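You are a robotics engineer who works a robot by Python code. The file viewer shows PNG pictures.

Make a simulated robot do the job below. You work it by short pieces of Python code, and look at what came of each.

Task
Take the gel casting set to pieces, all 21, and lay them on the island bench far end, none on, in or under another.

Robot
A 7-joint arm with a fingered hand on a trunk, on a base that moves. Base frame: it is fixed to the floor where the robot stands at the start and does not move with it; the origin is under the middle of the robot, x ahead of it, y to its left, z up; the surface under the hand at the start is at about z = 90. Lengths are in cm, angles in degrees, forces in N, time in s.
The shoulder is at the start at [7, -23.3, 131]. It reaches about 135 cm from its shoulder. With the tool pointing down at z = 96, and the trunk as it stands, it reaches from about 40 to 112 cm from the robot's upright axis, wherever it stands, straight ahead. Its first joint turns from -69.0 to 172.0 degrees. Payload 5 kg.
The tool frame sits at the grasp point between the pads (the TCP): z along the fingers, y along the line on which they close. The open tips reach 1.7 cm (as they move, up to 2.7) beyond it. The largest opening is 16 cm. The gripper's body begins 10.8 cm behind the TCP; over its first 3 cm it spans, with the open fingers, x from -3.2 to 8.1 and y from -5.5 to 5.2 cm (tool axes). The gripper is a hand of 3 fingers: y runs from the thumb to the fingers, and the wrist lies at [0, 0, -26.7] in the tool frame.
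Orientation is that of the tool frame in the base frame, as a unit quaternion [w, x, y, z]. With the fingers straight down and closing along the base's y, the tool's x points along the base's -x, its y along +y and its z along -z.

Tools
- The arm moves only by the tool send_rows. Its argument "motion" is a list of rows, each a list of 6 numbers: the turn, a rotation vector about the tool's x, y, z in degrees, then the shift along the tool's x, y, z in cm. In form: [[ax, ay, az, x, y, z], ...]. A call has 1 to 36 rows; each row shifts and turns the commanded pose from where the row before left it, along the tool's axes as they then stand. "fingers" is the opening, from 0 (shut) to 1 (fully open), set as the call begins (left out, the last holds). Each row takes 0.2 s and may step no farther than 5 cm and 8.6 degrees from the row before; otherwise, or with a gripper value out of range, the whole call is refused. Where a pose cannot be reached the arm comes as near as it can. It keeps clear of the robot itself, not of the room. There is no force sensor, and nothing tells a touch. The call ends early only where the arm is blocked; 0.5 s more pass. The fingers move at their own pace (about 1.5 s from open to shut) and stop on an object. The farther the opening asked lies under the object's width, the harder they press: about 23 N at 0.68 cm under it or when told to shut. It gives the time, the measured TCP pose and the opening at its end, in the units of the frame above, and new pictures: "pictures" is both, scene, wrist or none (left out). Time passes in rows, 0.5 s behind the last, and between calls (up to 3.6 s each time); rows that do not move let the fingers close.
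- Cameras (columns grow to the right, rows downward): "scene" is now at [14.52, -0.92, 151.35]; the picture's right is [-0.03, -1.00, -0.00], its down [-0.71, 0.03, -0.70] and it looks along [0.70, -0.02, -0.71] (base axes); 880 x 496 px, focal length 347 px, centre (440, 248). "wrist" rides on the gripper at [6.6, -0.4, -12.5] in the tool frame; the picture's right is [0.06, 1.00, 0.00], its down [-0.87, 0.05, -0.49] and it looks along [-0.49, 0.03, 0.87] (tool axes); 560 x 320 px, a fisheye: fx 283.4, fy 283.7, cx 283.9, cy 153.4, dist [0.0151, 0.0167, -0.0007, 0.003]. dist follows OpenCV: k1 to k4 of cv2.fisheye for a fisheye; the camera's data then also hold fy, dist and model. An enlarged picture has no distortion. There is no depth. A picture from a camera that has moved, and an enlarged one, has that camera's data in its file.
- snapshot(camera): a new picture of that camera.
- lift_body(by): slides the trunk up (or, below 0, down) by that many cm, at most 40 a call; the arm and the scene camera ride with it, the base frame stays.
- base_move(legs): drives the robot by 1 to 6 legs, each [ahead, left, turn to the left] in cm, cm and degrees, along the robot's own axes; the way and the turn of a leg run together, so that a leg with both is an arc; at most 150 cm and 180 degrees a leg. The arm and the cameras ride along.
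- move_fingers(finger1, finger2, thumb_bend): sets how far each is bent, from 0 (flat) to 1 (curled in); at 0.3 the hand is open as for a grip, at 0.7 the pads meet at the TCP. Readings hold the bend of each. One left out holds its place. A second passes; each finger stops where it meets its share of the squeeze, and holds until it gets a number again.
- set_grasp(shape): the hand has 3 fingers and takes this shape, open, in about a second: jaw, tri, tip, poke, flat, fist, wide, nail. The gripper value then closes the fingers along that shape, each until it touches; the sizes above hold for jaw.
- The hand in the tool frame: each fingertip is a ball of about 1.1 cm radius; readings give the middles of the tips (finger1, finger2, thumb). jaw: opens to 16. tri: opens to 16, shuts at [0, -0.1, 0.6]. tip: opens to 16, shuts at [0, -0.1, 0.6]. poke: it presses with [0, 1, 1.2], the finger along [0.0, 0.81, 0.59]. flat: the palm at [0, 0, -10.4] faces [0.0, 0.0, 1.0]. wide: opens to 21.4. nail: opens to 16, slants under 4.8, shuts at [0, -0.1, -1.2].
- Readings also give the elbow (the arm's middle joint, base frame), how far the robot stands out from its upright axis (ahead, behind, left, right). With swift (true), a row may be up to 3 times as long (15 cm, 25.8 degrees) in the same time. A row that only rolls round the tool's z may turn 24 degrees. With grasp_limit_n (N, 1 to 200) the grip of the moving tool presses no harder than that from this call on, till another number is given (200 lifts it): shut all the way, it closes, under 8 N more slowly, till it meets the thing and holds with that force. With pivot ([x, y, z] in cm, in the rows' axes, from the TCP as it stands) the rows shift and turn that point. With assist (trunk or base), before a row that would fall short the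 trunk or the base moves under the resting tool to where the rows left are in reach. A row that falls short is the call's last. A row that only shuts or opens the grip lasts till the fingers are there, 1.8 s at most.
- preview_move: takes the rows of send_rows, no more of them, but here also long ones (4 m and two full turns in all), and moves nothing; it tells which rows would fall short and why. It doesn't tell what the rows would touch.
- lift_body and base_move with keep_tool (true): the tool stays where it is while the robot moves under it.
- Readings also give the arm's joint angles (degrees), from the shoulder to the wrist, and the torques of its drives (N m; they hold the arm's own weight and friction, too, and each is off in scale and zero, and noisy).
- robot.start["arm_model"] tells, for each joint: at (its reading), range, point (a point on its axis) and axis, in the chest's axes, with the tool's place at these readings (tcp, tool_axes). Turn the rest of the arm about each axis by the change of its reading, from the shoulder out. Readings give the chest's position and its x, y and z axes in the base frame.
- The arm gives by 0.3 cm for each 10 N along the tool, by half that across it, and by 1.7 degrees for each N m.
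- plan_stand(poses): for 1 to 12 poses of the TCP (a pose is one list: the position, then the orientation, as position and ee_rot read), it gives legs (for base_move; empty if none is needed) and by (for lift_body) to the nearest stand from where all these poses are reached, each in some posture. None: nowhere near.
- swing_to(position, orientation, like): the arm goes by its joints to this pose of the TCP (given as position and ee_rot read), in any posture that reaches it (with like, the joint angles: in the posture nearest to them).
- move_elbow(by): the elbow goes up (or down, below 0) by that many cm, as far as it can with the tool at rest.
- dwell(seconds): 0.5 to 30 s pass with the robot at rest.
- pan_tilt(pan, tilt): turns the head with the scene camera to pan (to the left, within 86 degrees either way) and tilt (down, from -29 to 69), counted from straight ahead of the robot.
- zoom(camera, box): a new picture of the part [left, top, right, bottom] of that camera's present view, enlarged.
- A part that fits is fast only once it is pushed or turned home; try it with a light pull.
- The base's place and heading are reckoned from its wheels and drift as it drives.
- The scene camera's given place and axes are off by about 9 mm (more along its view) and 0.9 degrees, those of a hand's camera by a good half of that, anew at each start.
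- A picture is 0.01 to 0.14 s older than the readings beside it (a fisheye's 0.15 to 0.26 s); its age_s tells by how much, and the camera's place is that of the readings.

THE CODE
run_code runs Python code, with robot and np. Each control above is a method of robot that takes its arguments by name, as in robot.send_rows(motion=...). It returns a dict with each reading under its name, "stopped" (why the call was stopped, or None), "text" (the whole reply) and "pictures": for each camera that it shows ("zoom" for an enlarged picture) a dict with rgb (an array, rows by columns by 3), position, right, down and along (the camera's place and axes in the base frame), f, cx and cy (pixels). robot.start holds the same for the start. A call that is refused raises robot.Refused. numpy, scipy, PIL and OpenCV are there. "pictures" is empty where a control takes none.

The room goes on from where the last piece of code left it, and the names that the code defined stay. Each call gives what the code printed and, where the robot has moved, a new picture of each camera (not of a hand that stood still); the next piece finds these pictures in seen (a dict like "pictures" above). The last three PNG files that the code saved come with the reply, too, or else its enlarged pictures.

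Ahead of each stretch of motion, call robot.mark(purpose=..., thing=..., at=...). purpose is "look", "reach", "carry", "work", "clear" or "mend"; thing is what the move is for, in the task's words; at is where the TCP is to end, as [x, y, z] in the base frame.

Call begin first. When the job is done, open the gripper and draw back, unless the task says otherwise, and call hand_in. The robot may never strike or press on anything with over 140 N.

Request:
begin()

```text
The code runs in /workdir/runs/start0.
t: 0.0
position: [62.36, -30.21, 113.08]
ee_rot: [0.0, 0.0, 1.0, 0.001]
width: 15.98
shape: jaw
bend: [0.3, 0.3, 0.3]
fingertips: [[1.51, 9.09, 0.66], [-1.49, 8.97, 0.73], [0.04, -9.15, 0.49]]
joint angles: [-28.5, 144.7, 27.4, 124.6, -50.1, 28.6, 72.5]
joint torques: [36.77, 8.91, 12.94, -5.17, 0.23, 0.11, 0.01]
elbow: [32.3, -54.12, 170.57]
trunk travel left (down, up): [-70.0, 24.0]
robot x, y, heading: [0.06, -0.42, -0.0]
stands out: [68.6, 28.0, 28.0, 64.7]
chest position: [0.48, -0.63, 131.03]
chest axes: [[1.0, 0.0, -0.0034], [0.0, 1.0, 0.0041], [0.0034, -0.0041, 1.0]]
head pan, tilt: [-1.9, 45.3]
at 0 s; pictures: scene, wrist
```

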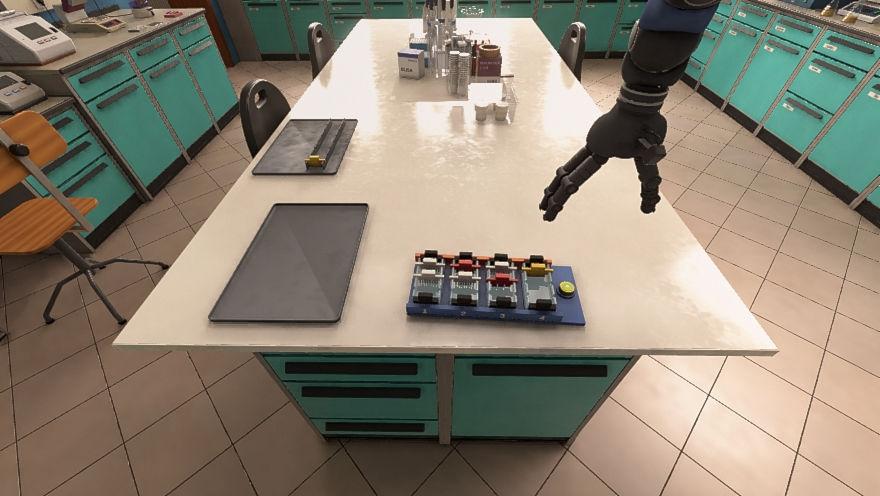

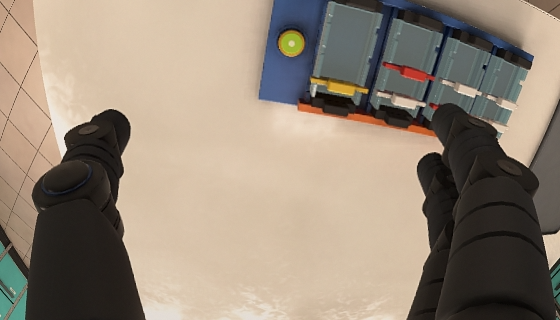

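```python
import numpy as np
from PIL import Image
print(robot.start.keys())
print(robot.start['arm_model'])
for k,v in robot.start['pictures'].items():
    print(k,{a:b for a,b in v.items() if a!='rgb'})
r=robot.zoom(camera='scene',box=[395,230,595,340]); Image.fromarray(r['pictures']['zoom']['rgb']).save('z1.png'); print(r['text']); Z1=r['pictures']['zoom']
r=robot.zoom(camera='scene',box=[230,100,390,190]); Image.fromarray(r['pictures']['zoom']['rgb']).save('z2.png'); Z2=r['pictures']['zoom']
r=robot.zoom(camera='wrist',box=[250,0,550,160]); Image.fromarray(r['pictures']['zoom']['rgb']).save('z3.png'); Z3=r['pictures']['zoom']
print({a:b for a,b in Z3.items() if a!='rgb'},Z3['rgb'].shape)
```

```text
dict_keys(['stopped', 'text', 't', 'position', 'ee_rot', 'width', 'shape', 'bend', 'fingertips', 'joint angles', 'joint torques', 'elbow', 'trunk travel left (down, up)', 'robot x, y, heading', 'stands out', 'chest position', 'chest axes', 'head pan, tilt', 'pictures', 'arm_model'])
{'at': [-28.53, 144.67, 27.4, 124.6, -50.11, 28.61, 72.48], 'range': [[-66.0, 170.0], [-23.0, 147.0], [-147.0, 147.0], [2.0, 144.0], [-84.0, 84.0], [-115.0, 115.0], [-172.0, 172.0]], 'point': [[6.55, -13.99, 0.13], [6.55, -22.78, 0.17], [13.07, -32.48, 12.31], [31.71, -53.68, 39.92], [57.23, -27.73, 17.81], [61.58, -29.15, 9.58], [61.61, -29.19, 4.08]], 'axis': [[0.0, -1.0, 0.0041], [-0.8802, 0.002, 0.4745], [0.3871, -0.5754, 0.7205], [-0.1614, 0.7271, 0.6673], [0.8342, -0.2608, 0.4859], [0.3012, 0.9536, -0.0051], [0.0061, -0.0073, -1.0]], 'slides': [False, False, False, False, False, False, False], 'tcp': [61.74, -29.34, -17.09], 'tool_axes': [[-1.0, 0.0001, -0.0061], [0.0001, 1.0, -0.0073], [0.0061, -0.0073, -1.0]]}
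scene {'position': array([ 14.52,  -0.92, 151.35]), 'right': array([-0.0326, -0.9995, -0.004 ]), 'down': array([-0.7123,  0.0261, -0.7014]), 'along': array([ 0.7011, -0.02  , -0.7127]), 'f': 346.6, 'cx': 440.0, 'cy': 248.0, 'age_s': 0.023}
wrist {'position': array([ 55.81, -30.8 , 125.65]), 'right': array([-6.160e-02,  9.981e-01, -1.000e-04]), 'down': array([0.8692, 0.0537, 0.4915]), 'along': array([ 0.4906,  0.0302, -0.8709]), 'f': 283.4, 'cx': 283.9, 'cy': 153.4, 'fy': 283.7, 'dist': array([ 0.0151,  0.0167, -0.0007,  0.003 ]), 'model': 'fisheye', 'age_s': 0.218}
4.40 times; it has an f, cx and cy of its own
{'position': array([ 55.81, -30.8 , 125.65]), 'right': array([-6.160e-02,  9.981e-01, -1.000e-04]), 'down': array([0.8692, 0.0537, 0.4915]), 'along': array([ 0.4906,  0.0302, -0.8709]), 'f': 346.3, 'cx': 45.8, 'cy': 422.2, 'age_s': 0.218} (560, 560, 3)
at 0 s; pictures: z1.png, z2.png, z3.png
```

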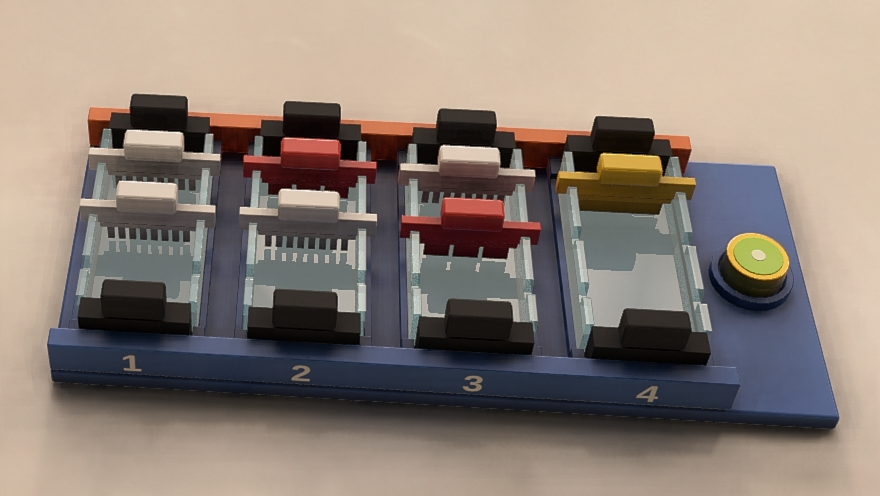

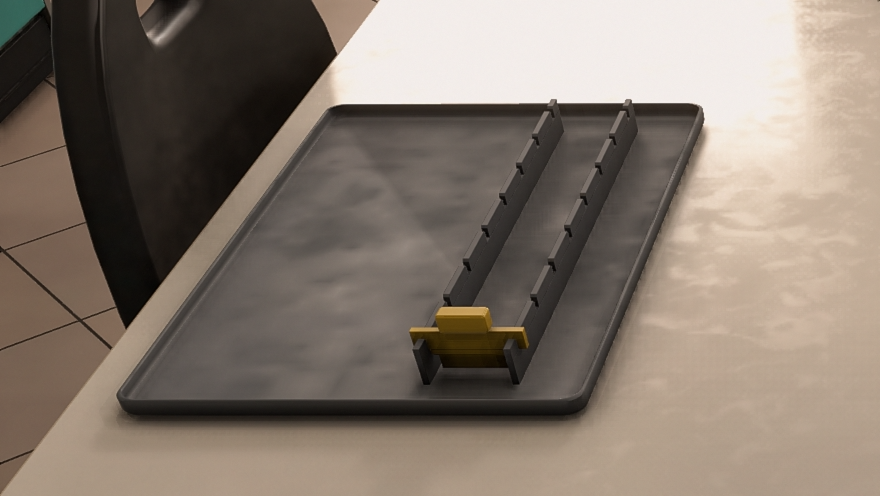

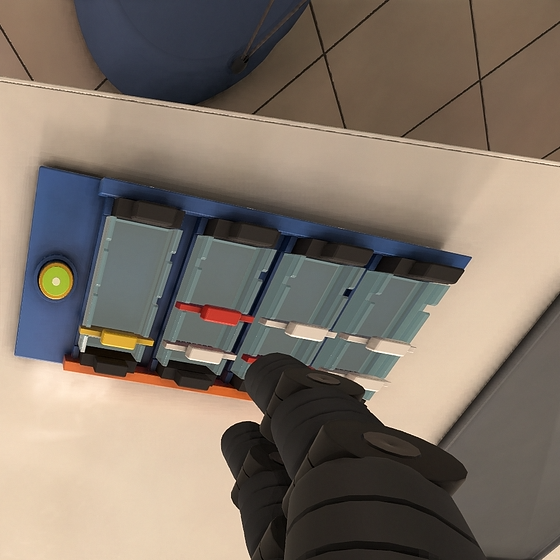

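```python
def zm(cam,box,name):
    r=robot.zoom(camera=cam,box=box); p=r['pictures']['zoom']; Image.fromarray(p['rgb']).save(name); return p
ZA=zm('scene',[400,240,510,330],'z1.png')
ZB=zm('scene',[490,240,600,330],'z2.png')
ZC=zm('scene',[320,0,600,130],'z3.png')
print(ZA['rgb'].shape,ZA['f'])
```

```text
(496, 880, 3) 1910.3
at 0 s; pictures: z1.png, z2.png, z3.png
```

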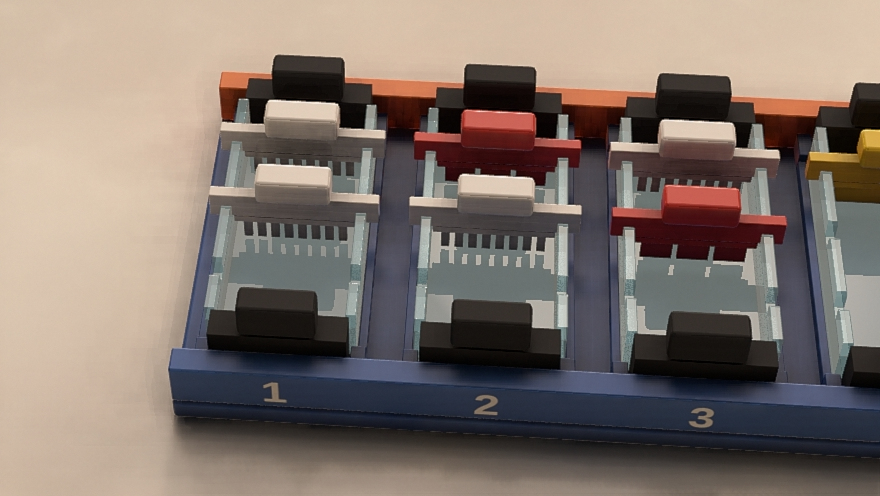

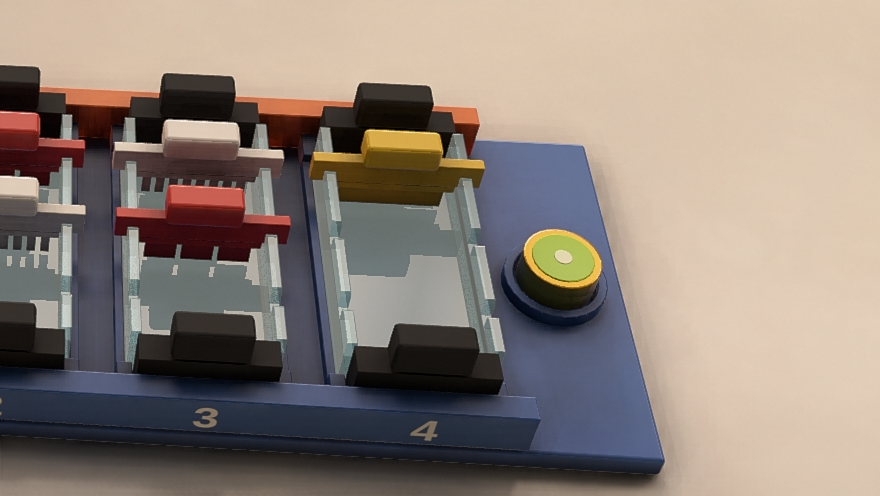

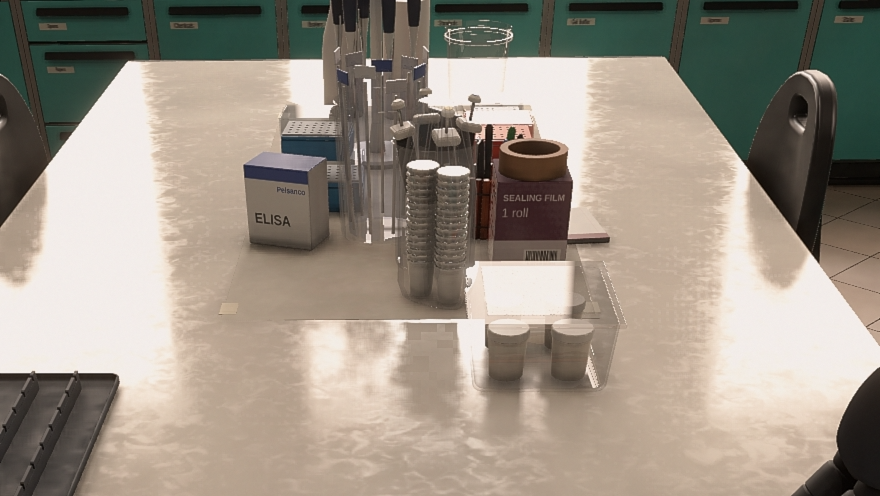

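```python
import cv2
from scipy.spatial.transform import Rotation as Rot
def ray(p,u,v):
    if p.get('model')=='fisheye':
        K=np.array([[p['f'],0,p['cx']],[0,p['fy'],p['cy']],[0,0,1.]])
        x,y=cv2.fisheye.undistortPoints(np.array([[[u,v]]],float),K,np.array(p['dist'],float).reshape(4,1))[0,0]
    else:
        x=(u-p['cx'])/p['f']; y=(v-p['cy'])/p['f']
    d=np.array(p['along'])+x*np.array(p['right'])+y*np.array(p['down'])
    return np.array(p['position'],float),d/np.linalg.norm(d)
def onz(p,u,v,z):
    o,d=ray(p,u,v); return o+d*(z-o[2])/d[2]
def tri(*obs):
    A=np.zeros((3,3));b=np.zeros(3);rs=[]
    for p,u,v in obs:
        o,d=ray(p,u,v);M=np.eye(3)-np.outer(d,d);A+=M;b+=M@o;rs.append((o,M))
    X=np.linalg.solve(A,b)
    return X,[round(float(np.linalg.norm(M@(X-o))),2) for o,M in rs]
def proj(p,X):
    X=np.atleast_2d(X)-np.array(p['position'])
    c=np.stack([X@p['right'],X@p['down'],X@p['along']],1)
    if p.get('model')=='fisheye':
        r=np.hypot(c[:,0],c[:,1]);th=np.arctan2(r,c[:,2]);k=p['dist']
        td=th*(1+k[0]*th**2+k[1]*th**4+k[2]*th**6+k[3]*th**8)
        return np.stack([p['cx']+p['f']*td*c[:,0]/r,p['cy']+p['fy']*td*c[:,1]/r],1)
    return np.stack([p['cx']+p['f']*c[:,0]/c[:,2],p['cy']+p['f']*c[:,1]/c[:,2]],1)
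np.set_printoptions(precision=2,suppress=True,linewidth=160)
S0=robot.start['pictures']['scene'];W0=robot.start['pictures']['wrist']
WA=zm('wrist',[255,10,385,140],'z1.png')
WB=zm('wrist',[360,10,490,140],'z2.png')
WC=zm('wrist',[430,20,560,150],'z3.png')
for p in (WA,WB,WC): print({a:b for a,b in p.items() if a!='rgb'})
print(tri((ZB,563,257),(Z3,59,281)))
for uv in [(113,345),(778,351),(363,19),(532,19),(209,320),(339,322),(369,204),(275,204),(252,175),(338,174),(358,119)]:
    print(uv,onz(S0,*uv,90))
```

```text
{'position': array([ 55.81, -30.8 , 125.65]), 'right': array([-0.06,  1.  , -0.  ]), 'down': array([0.87, 0.05, 0.49]), 'along': array([ 0.49,  0.03, -0.87]), 'f': 1060.4, 'cx': 123.5, 'cy': 610.0, 'age_s': 0.218}
{'position': array([ 55.81, -30.8 , 125.65]), 'right': array([-0.06,  1.  , -0.  ]), 'down': array([0.87, 0.05, 0.49]), 'along': array([ 0.49,  0.03, -0.87]), 'f': 809.2, 'cx': -222.9, 'cy': 571.3, 'age_s': 0.218}
{'position': array([ 55.81, -30.8 , 125.65]), 'right': array([-0.06,  1.  , -0.  ]), 'down': array([0.87, 0.05, 0.49]), 'along': array([ 0.49,  0.03, -0.87]), 'f': 574.7, 'cx': -323.7, 'cy': 496.7, 'age_s': 0.218}
(array([ 59.91, -29.43,  92.45]), [0.08, 0.08])
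(113, 345) [50.61 62.13 90.  ]
(778, 351) [ 44.87 -66.38  90.  ]
(363, 19) [305.71  44.72  90.  ]
(532, 19) [299.54 -75.06  90.  ]
(209, 320) [55.73 45.79 90.  ]
(339, 322) [54.3 18.8 90. ]
(369, 204) [93.14 16.95 90.  ]
(275, 204) [94.15 43.73 90.  ]
(252, 175) [109.23  55.4   90.  ]
(338, 174) [108.74  28.41  90.  ]
(358, 119) [147.09  27.22  90.  ]
at 0 s; pictures: z1.png, z2.png, z3.png
```

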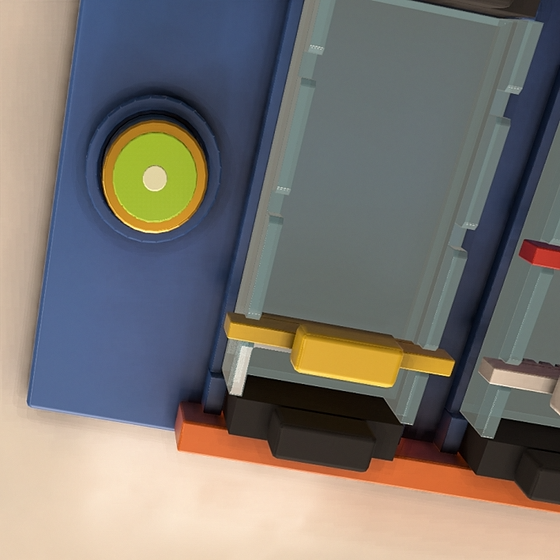

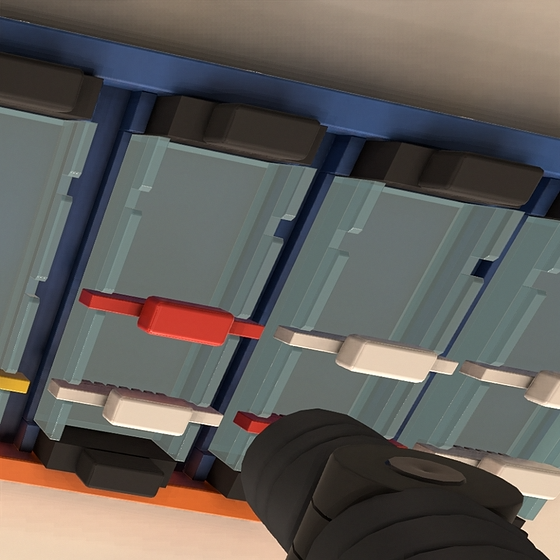

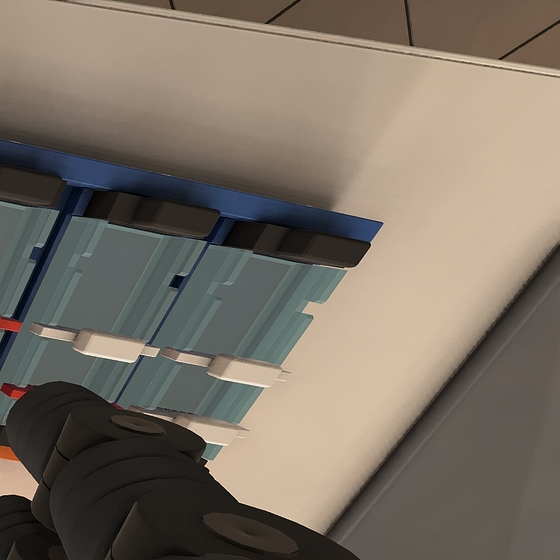

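```python
T={'ycomb top':((ZB,402,139),(WA,349,362)),
'ycomb arm -y top':((ZB,484,164),(WA,226,328)),
'ycomb arm +y top':((ZB,312,155),(WA,453,368)),
'dam4 far top':((ZB,394,89),(WA,320,452)),
'red3 top':((ZB,205,194),(WB,189,327)),
'white3 top':((ZB,201,129),(WB,151,416)),
'dam3 far top':((ZB,198,80),(WB,124,478)),
'dam3 near top':((ZB,213,322),(WB,273,133)),
'white2 near top':((ZA,496,184),(WB,395,362)),
'dam2 near top':((ZA,492,309),(WB,492,183)),
'white1 near top':((ZA,293,174),(WC,250,374)),
'dam1 near top':((ZA,277,298),(WC,328,250)),
'base far -y top':((ZB,583,146),(WA,28,405)),
'orange far -y top':((ZB,477,109),(WA,177,449)),
'orange near -y top':((ZB,479,123),(WA,178,423)),
'level top':((ZB,563,257),(WA,154,178)),
'base near -y top':((ZB,663,460),(Z3,40,166)),
'front wall near +y top':((ZA,169,370),(WC,383,222)),
}
for k,o in T.items(): print(k,*tri(*o))
```

```text
ycomb top [ 64.32 -23.68  94.7 ] [0.13, 0.13]
ycomb arm -y top [ 63.94 -27.21  93.38] [0.05, 0.05]
ycomb arm +y top [ 64.54 -20.27  93.7 ] [0.18, 0.18]
dam4 far top [ 67.23 -24.06  94.5 ] [0.14, 0.14]
red3 top [ 61.55 -15.31  95.08] [0.21, 0.21]
white3 top [ 64.99 -15.7   95.01] [0.23, 0.23]
dam3 far top [ 67.65 -16.02  95.  ] [0.2, 0.2]
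dam3 near top [ 55.24 -14.59  95.37] [0.13, 0.13]
white2 near top [62.21 -7.44 95.36] [0.29, 0.29]
dam2 near top [56.17 -6.8  95.42] [0.23, 0.23]
white1 near top [63.08  0.36 95.35] [0.34, 0.34]
dam1 near top [57.01  0.95 95.3 ] [0.19, 0.19]
base far -y top [ 68.03 -33.45  89.59] [0.04, 0.04]
orange far -y top [ 68.37 -28.33  91.9 ] [0.16, 0.16]
orange near -y top [ 67.57 -28.3   91.81] [0.07, 0.07]
level top [ 60.03 -29.63  92.19] [0.02, 0.02]
base near -y top [ 51.63 -31.39  90.76] [0.18, 0.18]
front wall near +y top [55.58  5.04 93.18] [0.3, 0.3]
at 0 s; pictures: none, as the robot has not moved
```

```python
zm('scene',[130,0,350,110],'z1.png')
zm('scene',[540,0,880,150],'z2.png')
zm('scene',[190,190,400,340],'z3.png');
```

```text
at 0 s; pictures: z1.png, z2.png, z3.png
```

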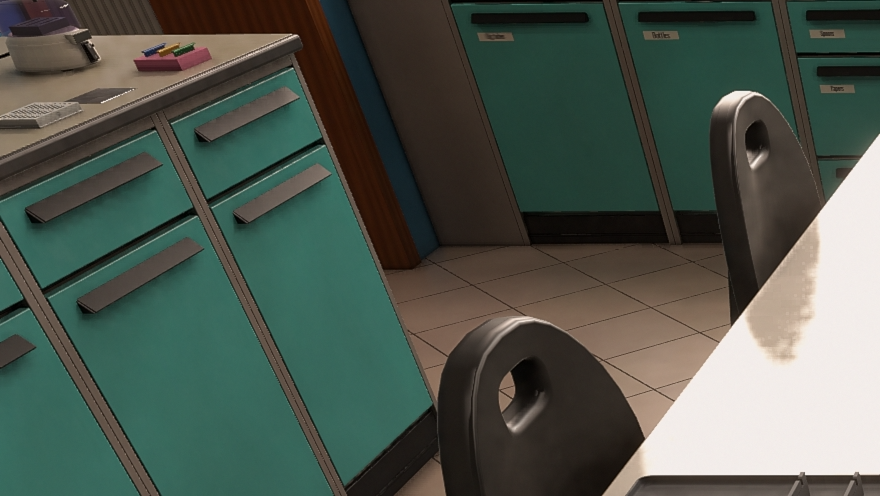

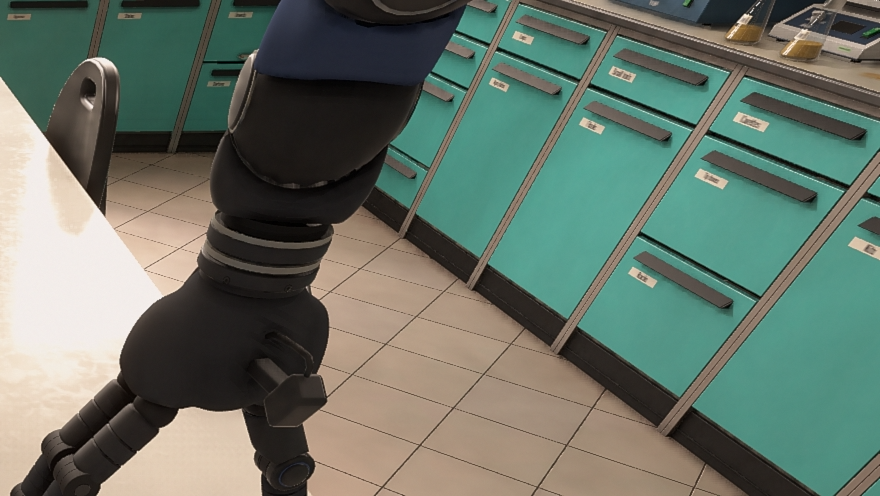

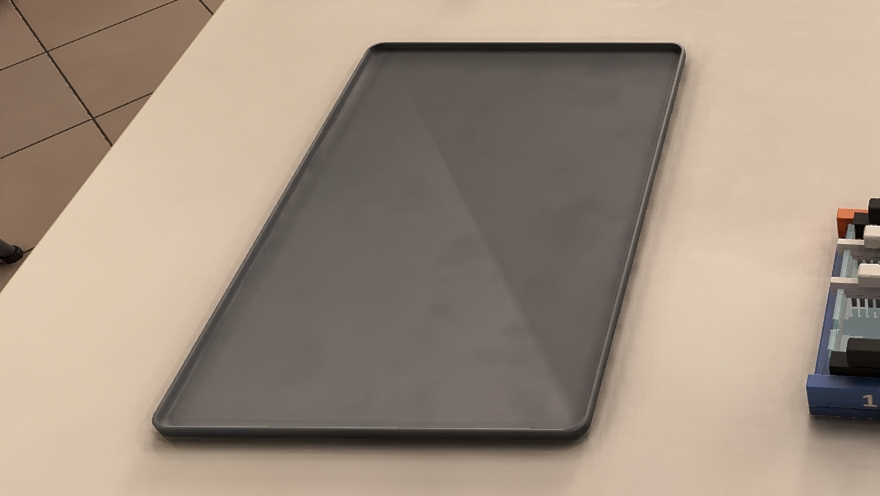

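```python
robot.mark(purpose='reach',thing='bubble level of the gel casting set',at=[60.0,-29.6,92.6])
r=robot.set_grasp(shape='tip'); print(r['text'])
```

```text
t: 0.9
position: [62.38, -30.24, 113.03]
ee_rot: [-0.001, 0.0, 1.0, 0.001]
width: 15.98
shape: tip
bend: [0.3, 0.3, 0.3]
fingertips: [[1.51, 9.09, 0.66], [-1.49, 8.97, 0.73], [0.04, -9.15, 0.49]]
joint angles: [-28.6, 144.6, 27.4, 124.5, -50.1, 28.6, 72.4]
joint torques: [36.58, 11.67, 12.28, -5.86, 0.25, 0.21, -0.19]
elbow: [32.3, -54.12, 170.57]
trunk travel left (down, up): [-70.0, 24.0]
robot x, y, heading: [0.06, -0.42, -0.0]
stands out: [68.6, 28.0, 28.0, 64.7]
chest position: [0.48, -0.63, 131.03]
chest axes: [[1.0, 0.0, -0.0034], [0.0, 1.0, 0.0041], [0.0034, -0.0041, 1.0]]
head pan, tilt: [-1.9, 45.3]
at 1 s; pictures: scene, wrist
```

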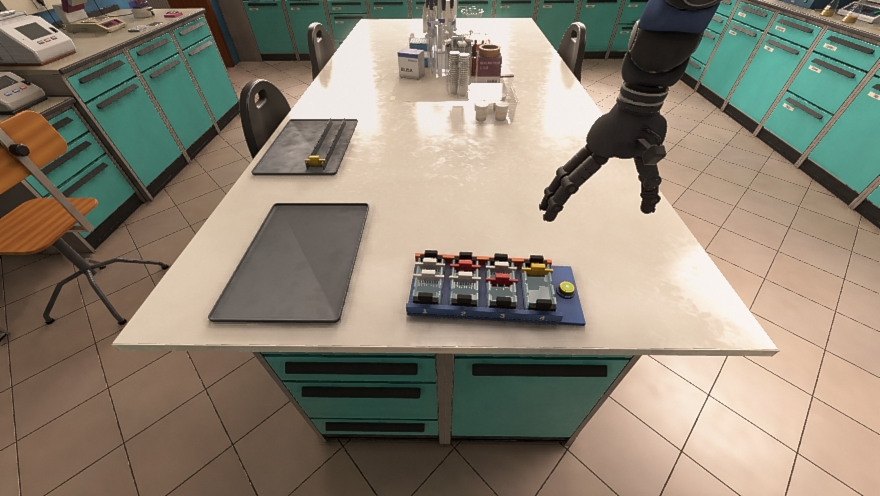

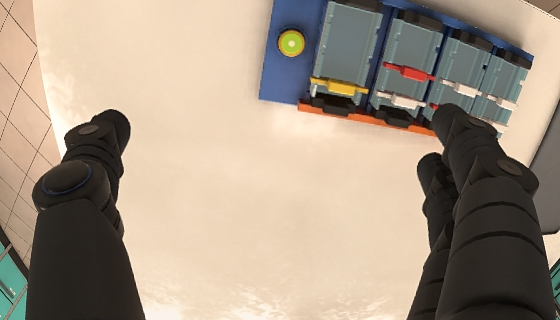

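```python
from scipy.spatial.transform import Slerp
ST={'r':r}
def q2R(q): return Rot.from_quat([q[1],q[2],q[3],q[0]])
R0=Rot.from_matrix(np.array([[-1,0,0],[0,1,0],[0,0,-1.]]))
def ori(yaw=0,pitch=0,roll=0):
    # yaw about base z; pitch>0: fingers point ahead (+x), hand leans back to the robot; roll about the x axis
    return Rot.from_euler('z',yaw,degrees=True)*Rot.from_euler('y',-pitch,degrees=True)*Rot.from_euler('x',roll,degrees=True)*R0
def cur():
    r=ST['r']; return np.array(r['position'],float),q2R(r['ee_rot'])
def plan(wps,start=None,blend=2.0,acc=1.3,v0=0.0,vend=0.25):
    # wps: (pos, rot, speed cm/row). Smooth path, rounded corners, eased speed
    p0,r0=start or cur()
    P=[p0]+[np.array(w[0],float) for w in wps];Rs=[r0]+[w[1] for w in wps];V=[w[2] for w in wps]
    L=[max(np.linalg.norm(P[i+1]-P[i]),np.degrees((Rs[i].inv()*Rs[i+1]).magnitude())*V[i]/7.5,1e-3) for i in range(len(V))]
    S=np.r_[0,np.cumsum(L)];rv=np.array([(r0.inv()*x).as_rotvec() for x in Rs]);X=np.hstack([np.array(P),rv])
    s=np.linspace(0,S[-1],max(50,int(S[-1]/0.05)))
    Y=np.stack([np.interp(s,S,X[:,k]) for k in range(6)],1)
    for i in range(1,len(V)):
        b=wps[i-1][3] if len(wps[i-1])>3 else blend
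        b=min(b,L[i-1]/2,L[i]/2)
        if b<=0: continue
        m=np.abs(s-S[i])<b;t=((s[m]-S[i]+b)/(2*b))[:,None]
        a=X[i]+(X[i-1]-X[i])*b/L[i-1];c=X[i]+(X[i+1]-X[i])*b/L[i]
        Y[m]=(1-t)**2*a+2*t*(1-t)*X[i]+t**2*c
    v=np.array(V)[np.clip(np.searchsorted(S,s,side='right')-1,0,len(V)-1)].astype(float)
    ds=s[1]-s[0];v[0]=min(v[0],max(v0,0.3));v[-1]=min(v[-1],vend)
    for i in range(1,len(s)): v[i]=min(v[i],np.sqrt(v[i-1]**2+2*acc*ds))
    for i in range(len(s)-2,-1,-1): v[i]=min(v[i],np.sqrt(v[i+1]**2+2*acc*ds))
    t=np.r_[0,np.cumsum(ds/((v[1:]+v[:-1])/2))];n=max(1,int(np.ceil(t[-1])))
    tt=np.linspace(0,t[-1],n+1);Z=np.stack([np.interp(tt,t,Y[:,k]) for k in range(6)],1)
    rows=[];pp,rp=p0,r0
    for z in Z[1:]:
        rn=r0*Rot.from_rotvec(z[3:])
        rows.append([*np.degrees((rp.inv()*rn).as_rotvec()),*rp.inv().apply(z[:3]-pp)]);pp,rp=z[:3],rn
    return [[round(float(x),4) for x in q] for q in rows]
LOG=[]
def show(r):
    p=np.array(r['position']);R=q2R(r['ee_rot']);e=(R*R0.inv()).as_euler('ZYX',degrees=True)
    print('t',r['t'],'pos',p,'yaw,pitch,roll',np.array([e[0],-e[1],e[2]]),'w',r['width'],'tips',r['fingertips'],'stop',r['stopped'])
def send(rows,**k):
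    r=robot.send_rows(motion=rows,**k);ST['r']=r;LOG.append(r);show(r)
    if r['stopped']: print(r['text'])
    return r
def go(wps,plank={},**k): return send(plan(wps,**plank),**k)
YAW=-6.3
robot.mark(purpose='reach',thing='red comb in tray 3',at=[61.5,-15.3,95.0])
r=go([([61.5,-15.3,104],ori(YAW),4.0)],fingers=5.5/16,pictures='both')
print(r['text'])
```

```text
t 3.6 pos [ 61.44 -15.32 104.12] yaw,pitch,roll [-6.19 -0.1  -0.23] w 5.51 tips [[1.51, 3.73, 0.56], [-1.53, 3.69, 0.64], [0.04, -3.9, 0.46]] stop None
t: 3.6
position: [61.44, -15.32, 104.12]
ee_rot: [-0.001, 0.054, 0.999, -0.002]
width: 5.51
shape: tip
bend: [0.57, 0.57, 0.56]
fingertips: [[1.51, 3.73, 0.56], [-1.53, 3.69, 0.64], [0.04, -3.9, 0.46]]
joint angles: [-52.7, 147.1, 54.1, 126.0, -61.6, 16.9, 93.7]
joint torques: [45.41, 3.66, 16.24, -3.33, 0.05, 0.24, 0.09]
elbow: [47.31, -51.26, 158.81]
joints allow a turn about the tool's z of: [80.0, -260.0]
trunk travel left (down, up): [-70.0, 24.0]
robot x, y, heading: [0.06, -0.42, -0.0]
stands out: [66.4, 28.0, 28.0, 61.4]
chest position: [0.56, -0.46, 130.85]
chest axes: [[1.0, 0.0001, -0.0041], [-0.0001, 1.0, 0.0036], [0.0041, -0.0036, 1.0]]
head pan, tilt: [-1.9, 45.3]
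at 4 s; pictures: scene, wrist
```

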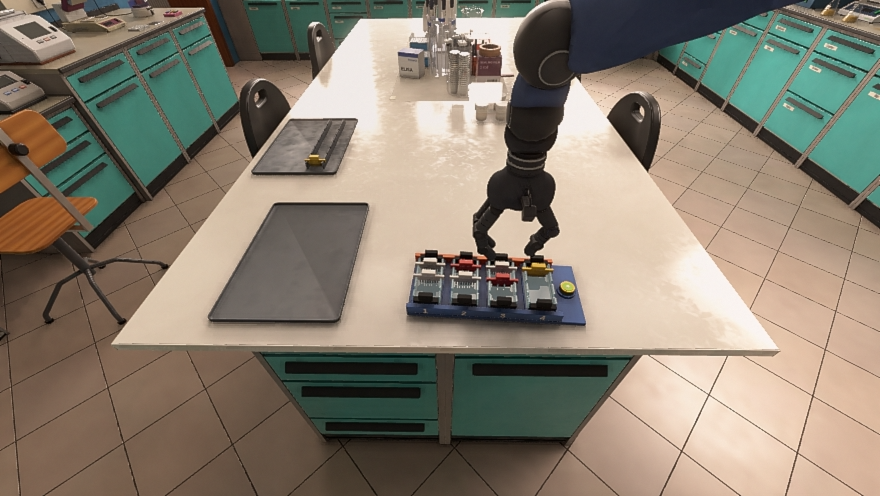

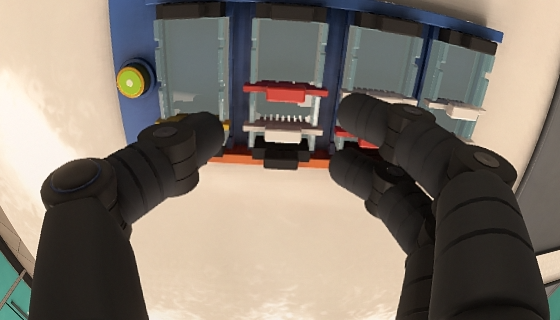

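```python
W1=r['pictures']['wrist'];S1=r['pictures']['scene'];R1=r
W1A=zm('wrist',[190,20,390,220],'z1.png')
W1B=zm('wrist',[100,0,260,160],'z2.png')
S1A=zm('scene',[455,190,575,290],'z3.png')
for p in (W1,W1A,W1B): print({a:b for a,b in p.items() if a!='rgb'})
def tool2base(r,x): return np.array(r['position'])+q2R(r['ee_rot']).apply(x)
print(proj(W1A,tool2base(r,r['fingertips'])),proj(S1A,tool2base(r,r['fingertips'])))
```

```text
{'position': array([ 54.81, -14.96, 116.65]), 'right': array([ 0.04,  1.  , -0.01]), 'down': array([ 0.87, -0.04,  0.49]), 'along': array([ 0.49, -0.03, -0.87]), 'f': 283.4, 'cx': 283.9, 'cy': 153.4, 'fy': 283.7, 'dist': array([ 0.02,  0.02, -0.  ,  0.  ]), 'model': 'fisheye', 'age_s': 0.202}
{'position': array([ 54.81, -14.96, 116.65]), 'right': array([ 0.04,  1.  , -0.01]), 'down': array([ 0.87, -0.04,  0.49]), 'along': array([ 0.49, -0.03, -0.87]), 'f': 705.8, 'cx': 261.2, 'cy': 379.0, 'age_s': 0.202}
{'position': array([ 54.81, -14.96, 116.65]), 'right': array([ 0.04,  1.  , -0.01]), 'down': array([ 0.87, -0.04,  0.49]), 'along': array([ 0.49, -0.03, -0.87]), 'f': 742.6, 'cx': 622.5, 'cy': 529.3, 'age_s': 0.202}
[[453.43 291.63]
 [423.57 418.  ]
 [ 71.22 337.85]] [[308.78 302.42]
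 [307.88 249.17]
 [505.7  283.15]]
at 4 s; pictures: z1.png, z2.png, z3.png
```

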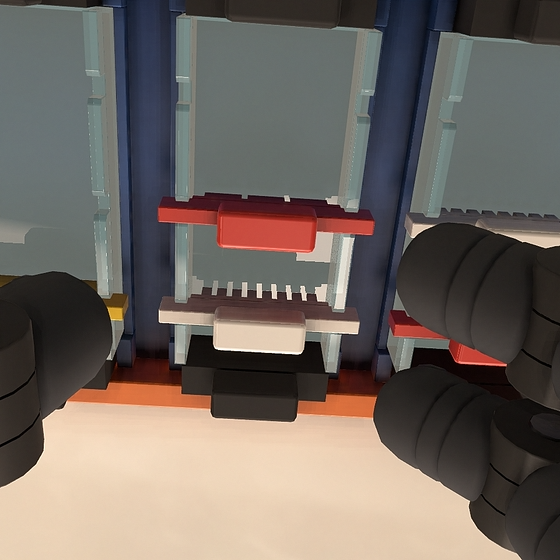

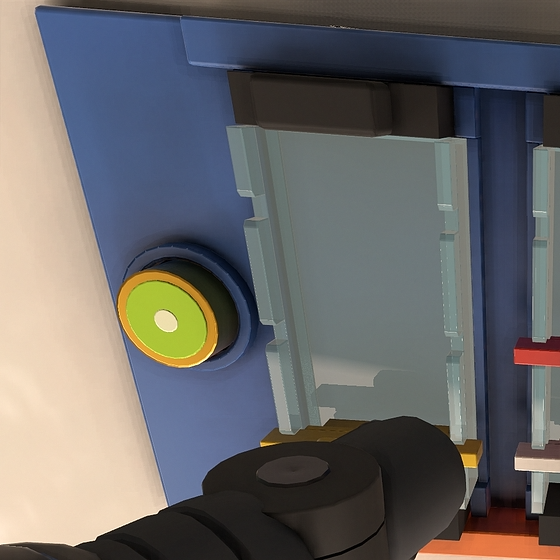

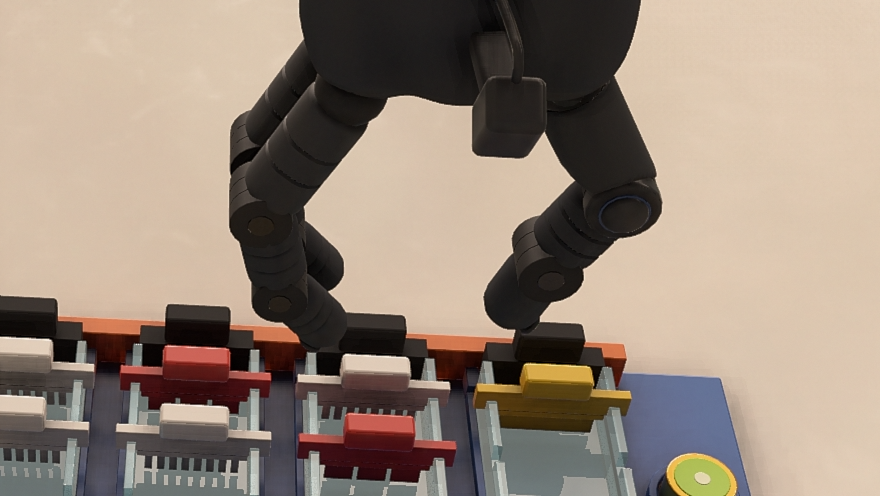

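```python
from PIL import ImageDraw
W1C=zm('wrist',[238,75,333,170],'z1.png')
W1D=zm('wrist',[320,85,420,200],'z2.png')
W1E=zm('wrist',[145,90,245,190],'z3.png')
for p in (W1C,W1D,W1E): print(p['f'],p['cx'],p['cy'],proj(p,tool2base(r,r['fingertips'])))
print(tri((W1A,267.5,234),(WB,189,327)))
print(tri((W1B,166,320),(WA,154,178)))
```

```text
1615.2 270.4 463.1 [[ 710.3   263.16]
 [ 641.99  552.35]
 [-164.35  368.94]]
1261.0 -134.6 334.5 [[ 208.83  178.41]
 [ 155.5   404.18]
 [-474.02  260.99]]
1394.3 752.3 353.6 [[1132.04  181.01]
 [1073.07  430.65]
 [ 377.    272.32]]
(array([ 61.7 , -15.18,  95.16]), [0.0, 0.0])
(array([ 59.89, -29.68,  93.16]), [0.01, 0.01])
at 4 s; pictures: z1.png, z2.png, z3.png
```

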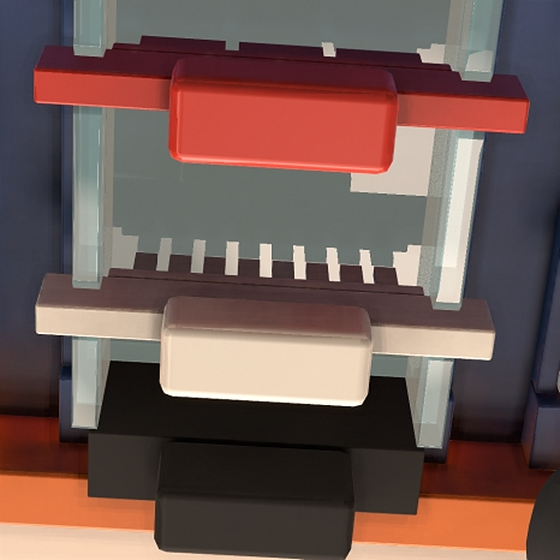

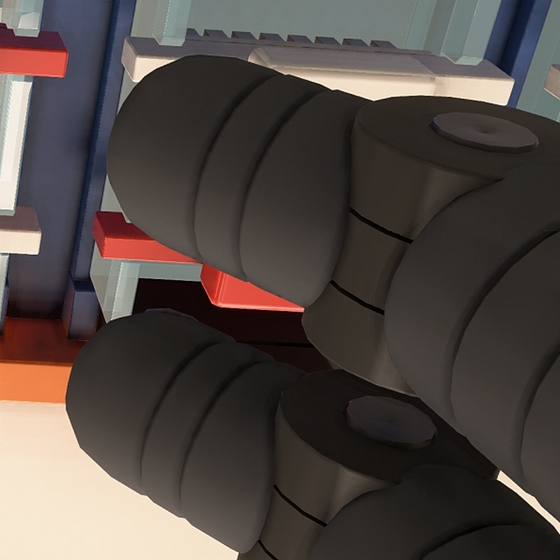

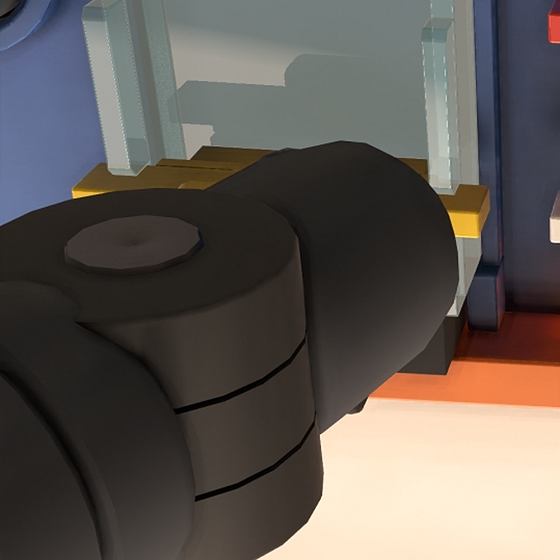

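```python
from scipy.optimize import least_squares
CAL={'w':np.zeros(6),'s':np.zeros(6)}
def kind(p): return 's' if p['position'][2]>145 and p['position'][0]<30 else 'w'
def cc(p,cal=None):
    c=(cal or CAL)[kind(p)];M=np.stack([p['right'],p['down'],p['along']],1)
    M2=M@Rot.from_rotvec(np.radians(c[3:])).as_matrix()
    q={k:v for k,v in p.items() if k!='rgb'};q['position']=np.array(p['position'])+M@c[:3];q['right'],q['down'],q['along']=M2.T
    return q
OBS={
'red3':[(W1C,281,130),(WB,189,327),(ZB,205,194),(S1A,380,423)],
'white3':[(W1C,264,367),(WB,151,416),(ZB,201,129),(S1A,376,364)],
'dam3f':[(W1C,254,528),(WB,124,478),(ZB,198,80),(S1A,374,320)],
'yel4':[(WA,349,362),(ZB,402,139),(S1A,557,373)],
'dam4f':[(WA,320,452),(ZB,394,89),(S1A,551,330)],
'level':[(W1B,166,320),(WA,154,178),(ZB,563,257),(S1A,702,478)],
'white2m':[(WB,395,362),(ZA,496,184),(S1A,195,413)],
'white1m':[(WC,250,374),(ZA,293,174)],
'base_nr':[(W1B,37,7),(Z3,40,166),(ZB,663,460)],
'base_fr':[(WA,28,405),(ZB,583,146),(S1A,721,378)],
'orange_fr':[(WA,177,449),(ZB,477,109),(S1A,624,344)],
'wall_nr':[(W1B,182,17),(ZB,540,419)],
'wall_fr':[(W1B,186,62),(ZB,534,398)],
'r3a':[(W1C,34,69),(S1A,456,449)],'r3b':[(W1C,530,98),(S1A,299,443)],
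'w3a':[(W1C,36,304),(S1A,449,389)],'w3b':[(W1C,496,331),(S1A,296,382)],
'dam3n':[(ZB,213,322),(WB,273,133)],'dam2n':[(ZA,492,309),(WB,492,183)],'dam1n':[(ZA,277,298),(WC,328,250)],
}
ft=tool2base(R1,R1['fingertips'])
FIX=[(ft[0],W1D,206,153,0.08),(ft[1],W1D,153,398,0.08),(ft[2],W1E,349,250,0.08),(ft[0],S1A,323,326,0.12),(ft[1],S1A,321,268,0.12),(ft[2],S1A,510,303,0.12)]
SAME=[['red3','white3','yel4','white2m','white1m'],['dam3f','dam4f','dam3n','dam2n','dam1n'],['base_nr','base_fr'],['r3a','r3b','w3a','w3b'],['wall_nr','wall_fr']]
def rayres(p,u,v,X,cal):
    o,d=ray(cc(p,cal),u,v);e=X-o;return e-d*(e@d)
def BA():
    names=list(OBS);X0=np.array([tri(*[(cc(p),u,v) for p,u,v in OBS[n]])[0] for n in names])
    def f(x):
        cal={'w':x[:6],'s':x[6:12]};P=dict(zip(names,x[12:].reshape(-1,3)));o=[x[:3]/0.4,x[3:6]/0.45,x[6:9]/0.7,x[9:12]/0.7]
        for n in names:
            for p,u,v in OBS[n]: o.append(rayres(p,u,v,P[n],cal)/(0.06 if kind(p)=='w' else 0.1))
        for X,p,u,v,s in FIX: o.append(rayres(p,u,v,X,cal)/s)
        for g in SAME:
            z=np.array([P[n][2] for n in g]);o.append((z-z.mean())/0.06)
        return np.concatenate(o)
    s=least_squares(f,np.r_[CAL['w'],CAL['s'],X0.ravel()],loss='soft_l1')
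    CAL['w'],CAL['s']=s.x[:6],s.x[6:12];P=dict(zip(names,s.x[12:].reshape(-1,3)))
    print(CAL,s.cost)
    for n in names: print(n,P[n],np.array([np.linalg.norm(rayres(p,u,v,P[n],CAL)) for p,u,v in OBS[n]]))
    print([round(float(np.linalg.norm(rayres(p,u,v,X,CAL))),2) for X,p,u,v,s in FIX])
    return P
PT=BA()
```

```text
{'w': array([-0.02,  0.15,  0.46, -0.17,  0.61,  0.2 ]), 's': array([-0.43, -0.19, -1.89,  0.51, -0.28,  0.09])} 13.7765738538879
red3 [ 61.97 -15.02  95.38] [0.04 0.04 0.04 0.03]
white3 [ 65.43 -15.4   95.38] [0.   0.02 0.04 0.02]
dam3f [ 68.12 -15.7   95.36] [0.04 0.09 0.09 0.04]
yel4 [ 64.58 -23.42  95.38] [0.02 0.04 0.02]
dam4f [ 67.36 -23.8   95.33] [0.03 0.1  0.09]
level [ 60.3  -29.31  92.92] [0.01 0.01 0.01 0.01]
white2m [62.79 -6.94 95.41] [0.04 0.03 0.06]
white1m [63.71  1.08 95.38] [0.01 0.04]
base_nr [ 52.03 -31.14  90.96] [0.02 0.01 0.05]
base_fr [ 67.9  -32.9   90.96] [0.02 0.04 0.06]
orange_fr [ 68.4  -27.94  92.98] [0.02 0.04 0.02]
wall_nr [ 52.64 -26.15  93.09] [0.01 0.03]
wall_fr [ 53.61 -26.32  93.08] [0.03 0.1 ]
r3a [ 61.31 -18.41  94.17] [0.01 0.02]
r3b [ 61.99 -11.54  94.16] [0.02 0.07]
w3a [ 64.83 -18.78  94.16] [0.   0.01]
w3b [ 65.57 -11.9   94.16] [0.01 0.03]
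dam3n [ 55.73 -14.25  95.38] [0.08 0.02]
dam2n [56.69 -6.28 95.37] [0.04 0.02]
dam1n [57.5   1.58 95.32] [0.14 0.05]
[0.03, 0.1, 0.02, 0.18, 0.07, 0.12]
at 4 s; pictures: none, as the robot has not moved
```

```python
U=Rot.from_euler('z',YAW,degrees=True).apply([1,0,0]);V=Rot.from_euler('z',YAW,degrees=True).apply([0,1,0]);Zv=np.array([0,0,1.])
C3=np.array([61.95,-15.02,0])
def sp(bay,u,v=0,z=0): return C3+U*u+V*(v+(3-bay)*8.08)+Zv*z
for n in PT: d=PT[n]-C3; print(n,np.array([d@U,d@V,d[2]]))
SK=16.8;PC=np.array([-0.74,-0.1,0.55])
def pin(P,yaw=YAW,tilt=0,roll=0):
    R=ori(yaw,tilt,roll)*R0.inv()*ori(SK)
    return np.array(P)-R.apply(PC),R
def prev(poses):
    pp,rp=cur();rows=[]
    for p,R in poses:
        rows.append([*np.degrees((rp.inv()*R).as_rotvec()),*rp.inv().apply(p-pp)]);pp,rp=p,R
    print(robot.preview_move(motion=[[float(x) for x in q] for q in rows])['text'])
prev([pin(sp(3,0,z=95.3)),pin([85,-20,91.3],0,-30),pin(sp(1,0,z=95.3)),pin([86,0,91.3],0,-30),pin(sp(1,-6.2,z=95.3)),pin([99,0,94],0,0),pin(sp(4,-6.2,z=95.3)),pin([60,-52,93],0,0)])
c=cc(W1C)
for n,(a,b,z) in {'tab nl':(171,88,95.3),'tab nr':(395,100,95.3),'tab fr':(391,172,95.3),'tab fl':(170,159,95.3),'dam body fl':(88,496,94.16),'dam body nl':(89,434,94.16),'dam body fr':(419,514,94.16),'wall l out':(72,428,93.7),'wall l in':(97,428,93.7),'wall r in':(418,446,93.7),'wall r out':(442,447,93.7)}.items():
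    d=onz(c,a,b,z)-C3;print(n,np.array([d@U,d@V]))
```

```text
red3 [ 0.02  0.01 95.38]
white3 [ 3.5   0.   95.38]
dam3f [ 6.21  0.   95.36]
yel4 [ 3.53 -8.06 95.38]
dam4f [ 6.34 -8.13 95.33]
level [ -0.07 -14.38  92.92]
white2m [-0.06  8.12 95.41]
white1m [-0.02 16.19 95.38]
base_nr [ -8.09 -17.11  90.96]
base_fr [  7.87 -17.11  90.96]
orange_fr [  7.83 -12.13  92.98]
wall_nr [ -8.03 -12.08  93.09]
wall_fr [ -7.05 -12.15  93.08]
r3a [-0.27 -3.44 94.17]
r3b [-0.34  3.46 94.16]
w3a [ 3.28 -3.42 94.16]
w3b [ 3.25  3.5  94.16]
dam3n [-6.27  0.08 95.38]
dam2n [-6.18  8.11 95.37]
dam1n [-6.24 16.01 95.32]
would fall short: row 2, 3, 4, 5, 6, 7 (row 2: joint 1, 2 at its end (1 is at the shoulder); short by 19.1 cm and 24.0 degrees; another posture of the arm reaches the last pose; with assist the robot looks for a place from which the rows are in reach)
fingertips at the last pose, as now bent (base frame): [[56.8, -48.9, 93.0], [59.7, -48.0, 93.0], [60.4, -55.8, 93.1]]
tab nl [-0.47 -1.49]
tab nr [-0.51  1.48]
tab fr [0.49 1.53]
tab fl [ 0.5  -1.47]
dam body fl [ 6.56 -2.6 ]
dam body nl [ 5.43 -2.6 ]
dam body fr [6.55 2.7 ]
wall l out [ 5.6  -2.91]
wall l in [ 5.57 -2.52]
wall r in [5.56 2.61]
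wall r out [5.56 3.  ]
at 4 s; pictures: scene, wrist
```

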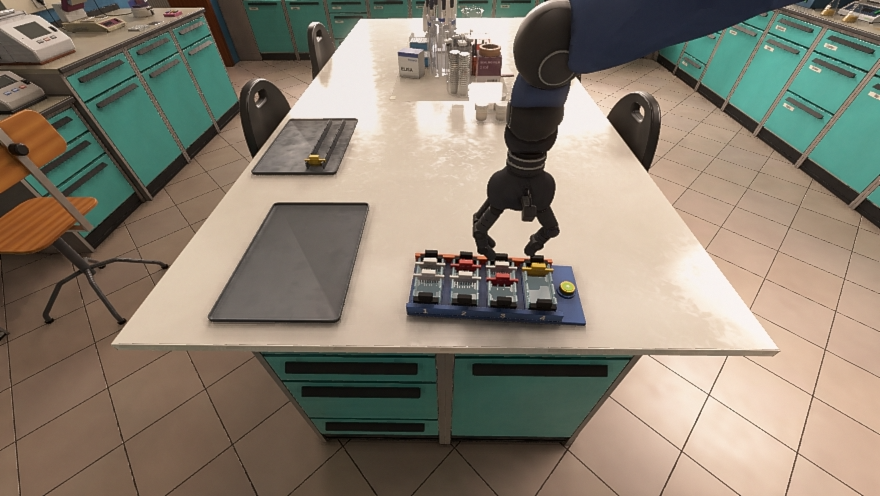

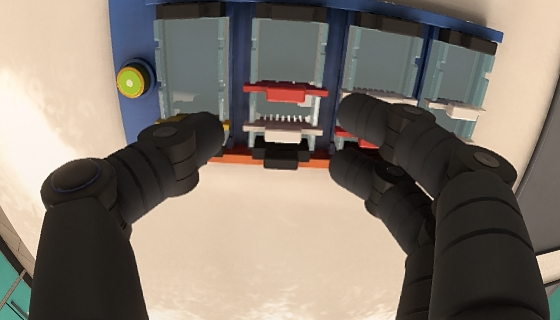

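```python
AM=robot.start['arm_model'];QA=np.array(AM['at']);QR=np.array(AM['range']);AP=np.array(AM['point']);AX=np.array(AM['axis']);AX/=np.linalg.norm(AX,axis=1)[:,None]
def fk(q):
    R=np.eye(3);t=np.zeros(3);pts=[];axs=[]
    for i in range(7):
        pts.append(R@AP[i]+t);axs.append(R@AX[i])
        Ri=Rot.from_rotvec(AX[i]*np.radians(q[i]-QA[i])).as_matrix()
        t=R@(AP[i]-Ri@AP[i])+t;R=R@Ri
    return R@np.array(AM['tcp'])+t,R@np.array(AM['tool_axes']).T,np.array(pts),np.array(axs)
def ik(p,R,q0,chest,marg=4):
    lo,hi=QR[:,0]+marg,QR[:,1]-marg;q=np.clip(np.array(q0,float),lo,hi);pt=np.array(p)-chest;Rm=R.as_matrix()
    def f(q):
        a,b,_,_=fk(q);return np.r_[a-pt,30*Rot.from_matrix(b@Rm.T).as_rotvec(),0.002*(q-q0)]
    def J(q):
        a,b,P,A=fk(q);return np.vstack([np.radians(np.cross(A,a-P).T),np.radians(30*A.T),0.002*np.eye(7)])
    s=least_squares(f,q,jac=J,bounds=(lo,hi),max_nfev=60);return s.x,np.linalg.norm(s.fun[:6])
q=np.array(ST['r']['joint angles']);ch=np.array(ST['r']['chest position'])
print(fk(q)[0]+ch,ST['r']['position'])
POS={'b1n':pin(sp(1,-6.2,z=95.3)),'b1f':pin(sp(1,6.2,z=95.3)),'b1up':pin(sp(1,-6.2,z=102)),'b4n':pin(sp(4,-6.2,z=95.3)),
'cA0':pin([80,0,91.3],0,-25),'cA3':pin([80,-30,91.3],0,-25),'cB0':pin([87,-10,91.3],0,-25),'cB3':pin([87,-30,91.3],0,-25),
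'd0':pin([97,-5,94]),'d3':pin([97,-32,94]),'t':pin([58,-52,93]),'t2':pin([76,-52,93])}
qf=np.array([q[0]+180,180-q[1],q[2]-180,*q[3:]]);print(fk(qf)[0]+ch)
print(list(POS))
for nm,q0 in (('now',q),('flip',qf)):
  for d in ([0,0,0],[0,0,-15],[0,0,-25],[0,0,10],[0,0,20],[0,15,0],[10,15,0],[10,15,-15]):
    print(nm,d,np.array([ik(*POS[k],q0,ch+d)[1] for k in POS]).round(1))
```

```text
[ 61.37 -14.94 104.89] [61.44, -15.32, 104.12]
[ 61.38 -14.92 104.88]
['b1n', 'b1f', 'b1up', 'b4n', 'cA0', 'cA3', 'cB0', 'cB3', 'd0', 'd3', 't', 't2']
now [0, 0, 0] [11.9 12.9 10.1  0.  21.3  8.9 19.6 12.5 20.1  8.7  0.   0. ]
now [0, 0, -15] [ 8.7  9.9  8.3  0.  17.8  6.1 16.4  9.8 16.8  5.8  0.   0. ]
now [0, 0, -25] [ 8.3  9.5  8.5  0.  17.   7.9 15.9 10.9 16.2  5.9  0.   0. ]
now [0, 0, 10] [15.7 16.7 13.   0.8 25.3 12.7 23.4 16.2 24.  12.6  0.   0. ]
now [0, 0, 20] [20.9 21.9 17.3  6.6 30.3 18.  28.4 21.2 29.1 18.1  0.   4.1]
now [0, 15, 0] [ 2.3  3.9  0.5  0.  14.2  5.6 14.   9.5 13.   5.3  0.   0. ]
now [10, 15, 0] [ 2.9  1.8  2.3  2.5 10.   0.3  9.   4.   8.   0.   0.   0. ]
now [10, 15, -15] [1.8 0.  0.7 2.8 6.5 0.3 5.9 3.2 4.9 0.  0.  0. ]
flip [0, 0, 0] [0. 0. 0. 0. 0. 0. 0. 0. 0. 0. 0. 0.]
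flip [0, 0, -15] [0.  0.  0.  0.  0.  0.2 0.6 2.6 0.  0.  2.4 0. ]
flip [0, 0, -25] [0.  0.  0.  0.  0.  2.9 2.6 5.  0.  0.  6.1 0. ]
flip [0, 0, 10] [0. 0. 0. 0. 0. 0. 0. 0. 0. 0. 0. 0.]
flip [0, 0, 20] [0. 0. 0. 0. 0. 0. 0. 0. 0. 0. 0. 0.]
flip [0, 15, 0] [0.  0.  0.  0.  0.  0.  0.  1.9 0.  0.  0.1 0. ]
flip [10, 15, 0] [1.6 0.  2.2 2.5 0.  0.  0.  0.  0.  0.  7.1 0. ]
flip [10, 15, -15] [ 1.8  0.   0.7  2.8  0.   2.6  0.   3.3  0.   0.  16.3  3.4]
at 4 s; pictures: none, as the robot has not moved
```

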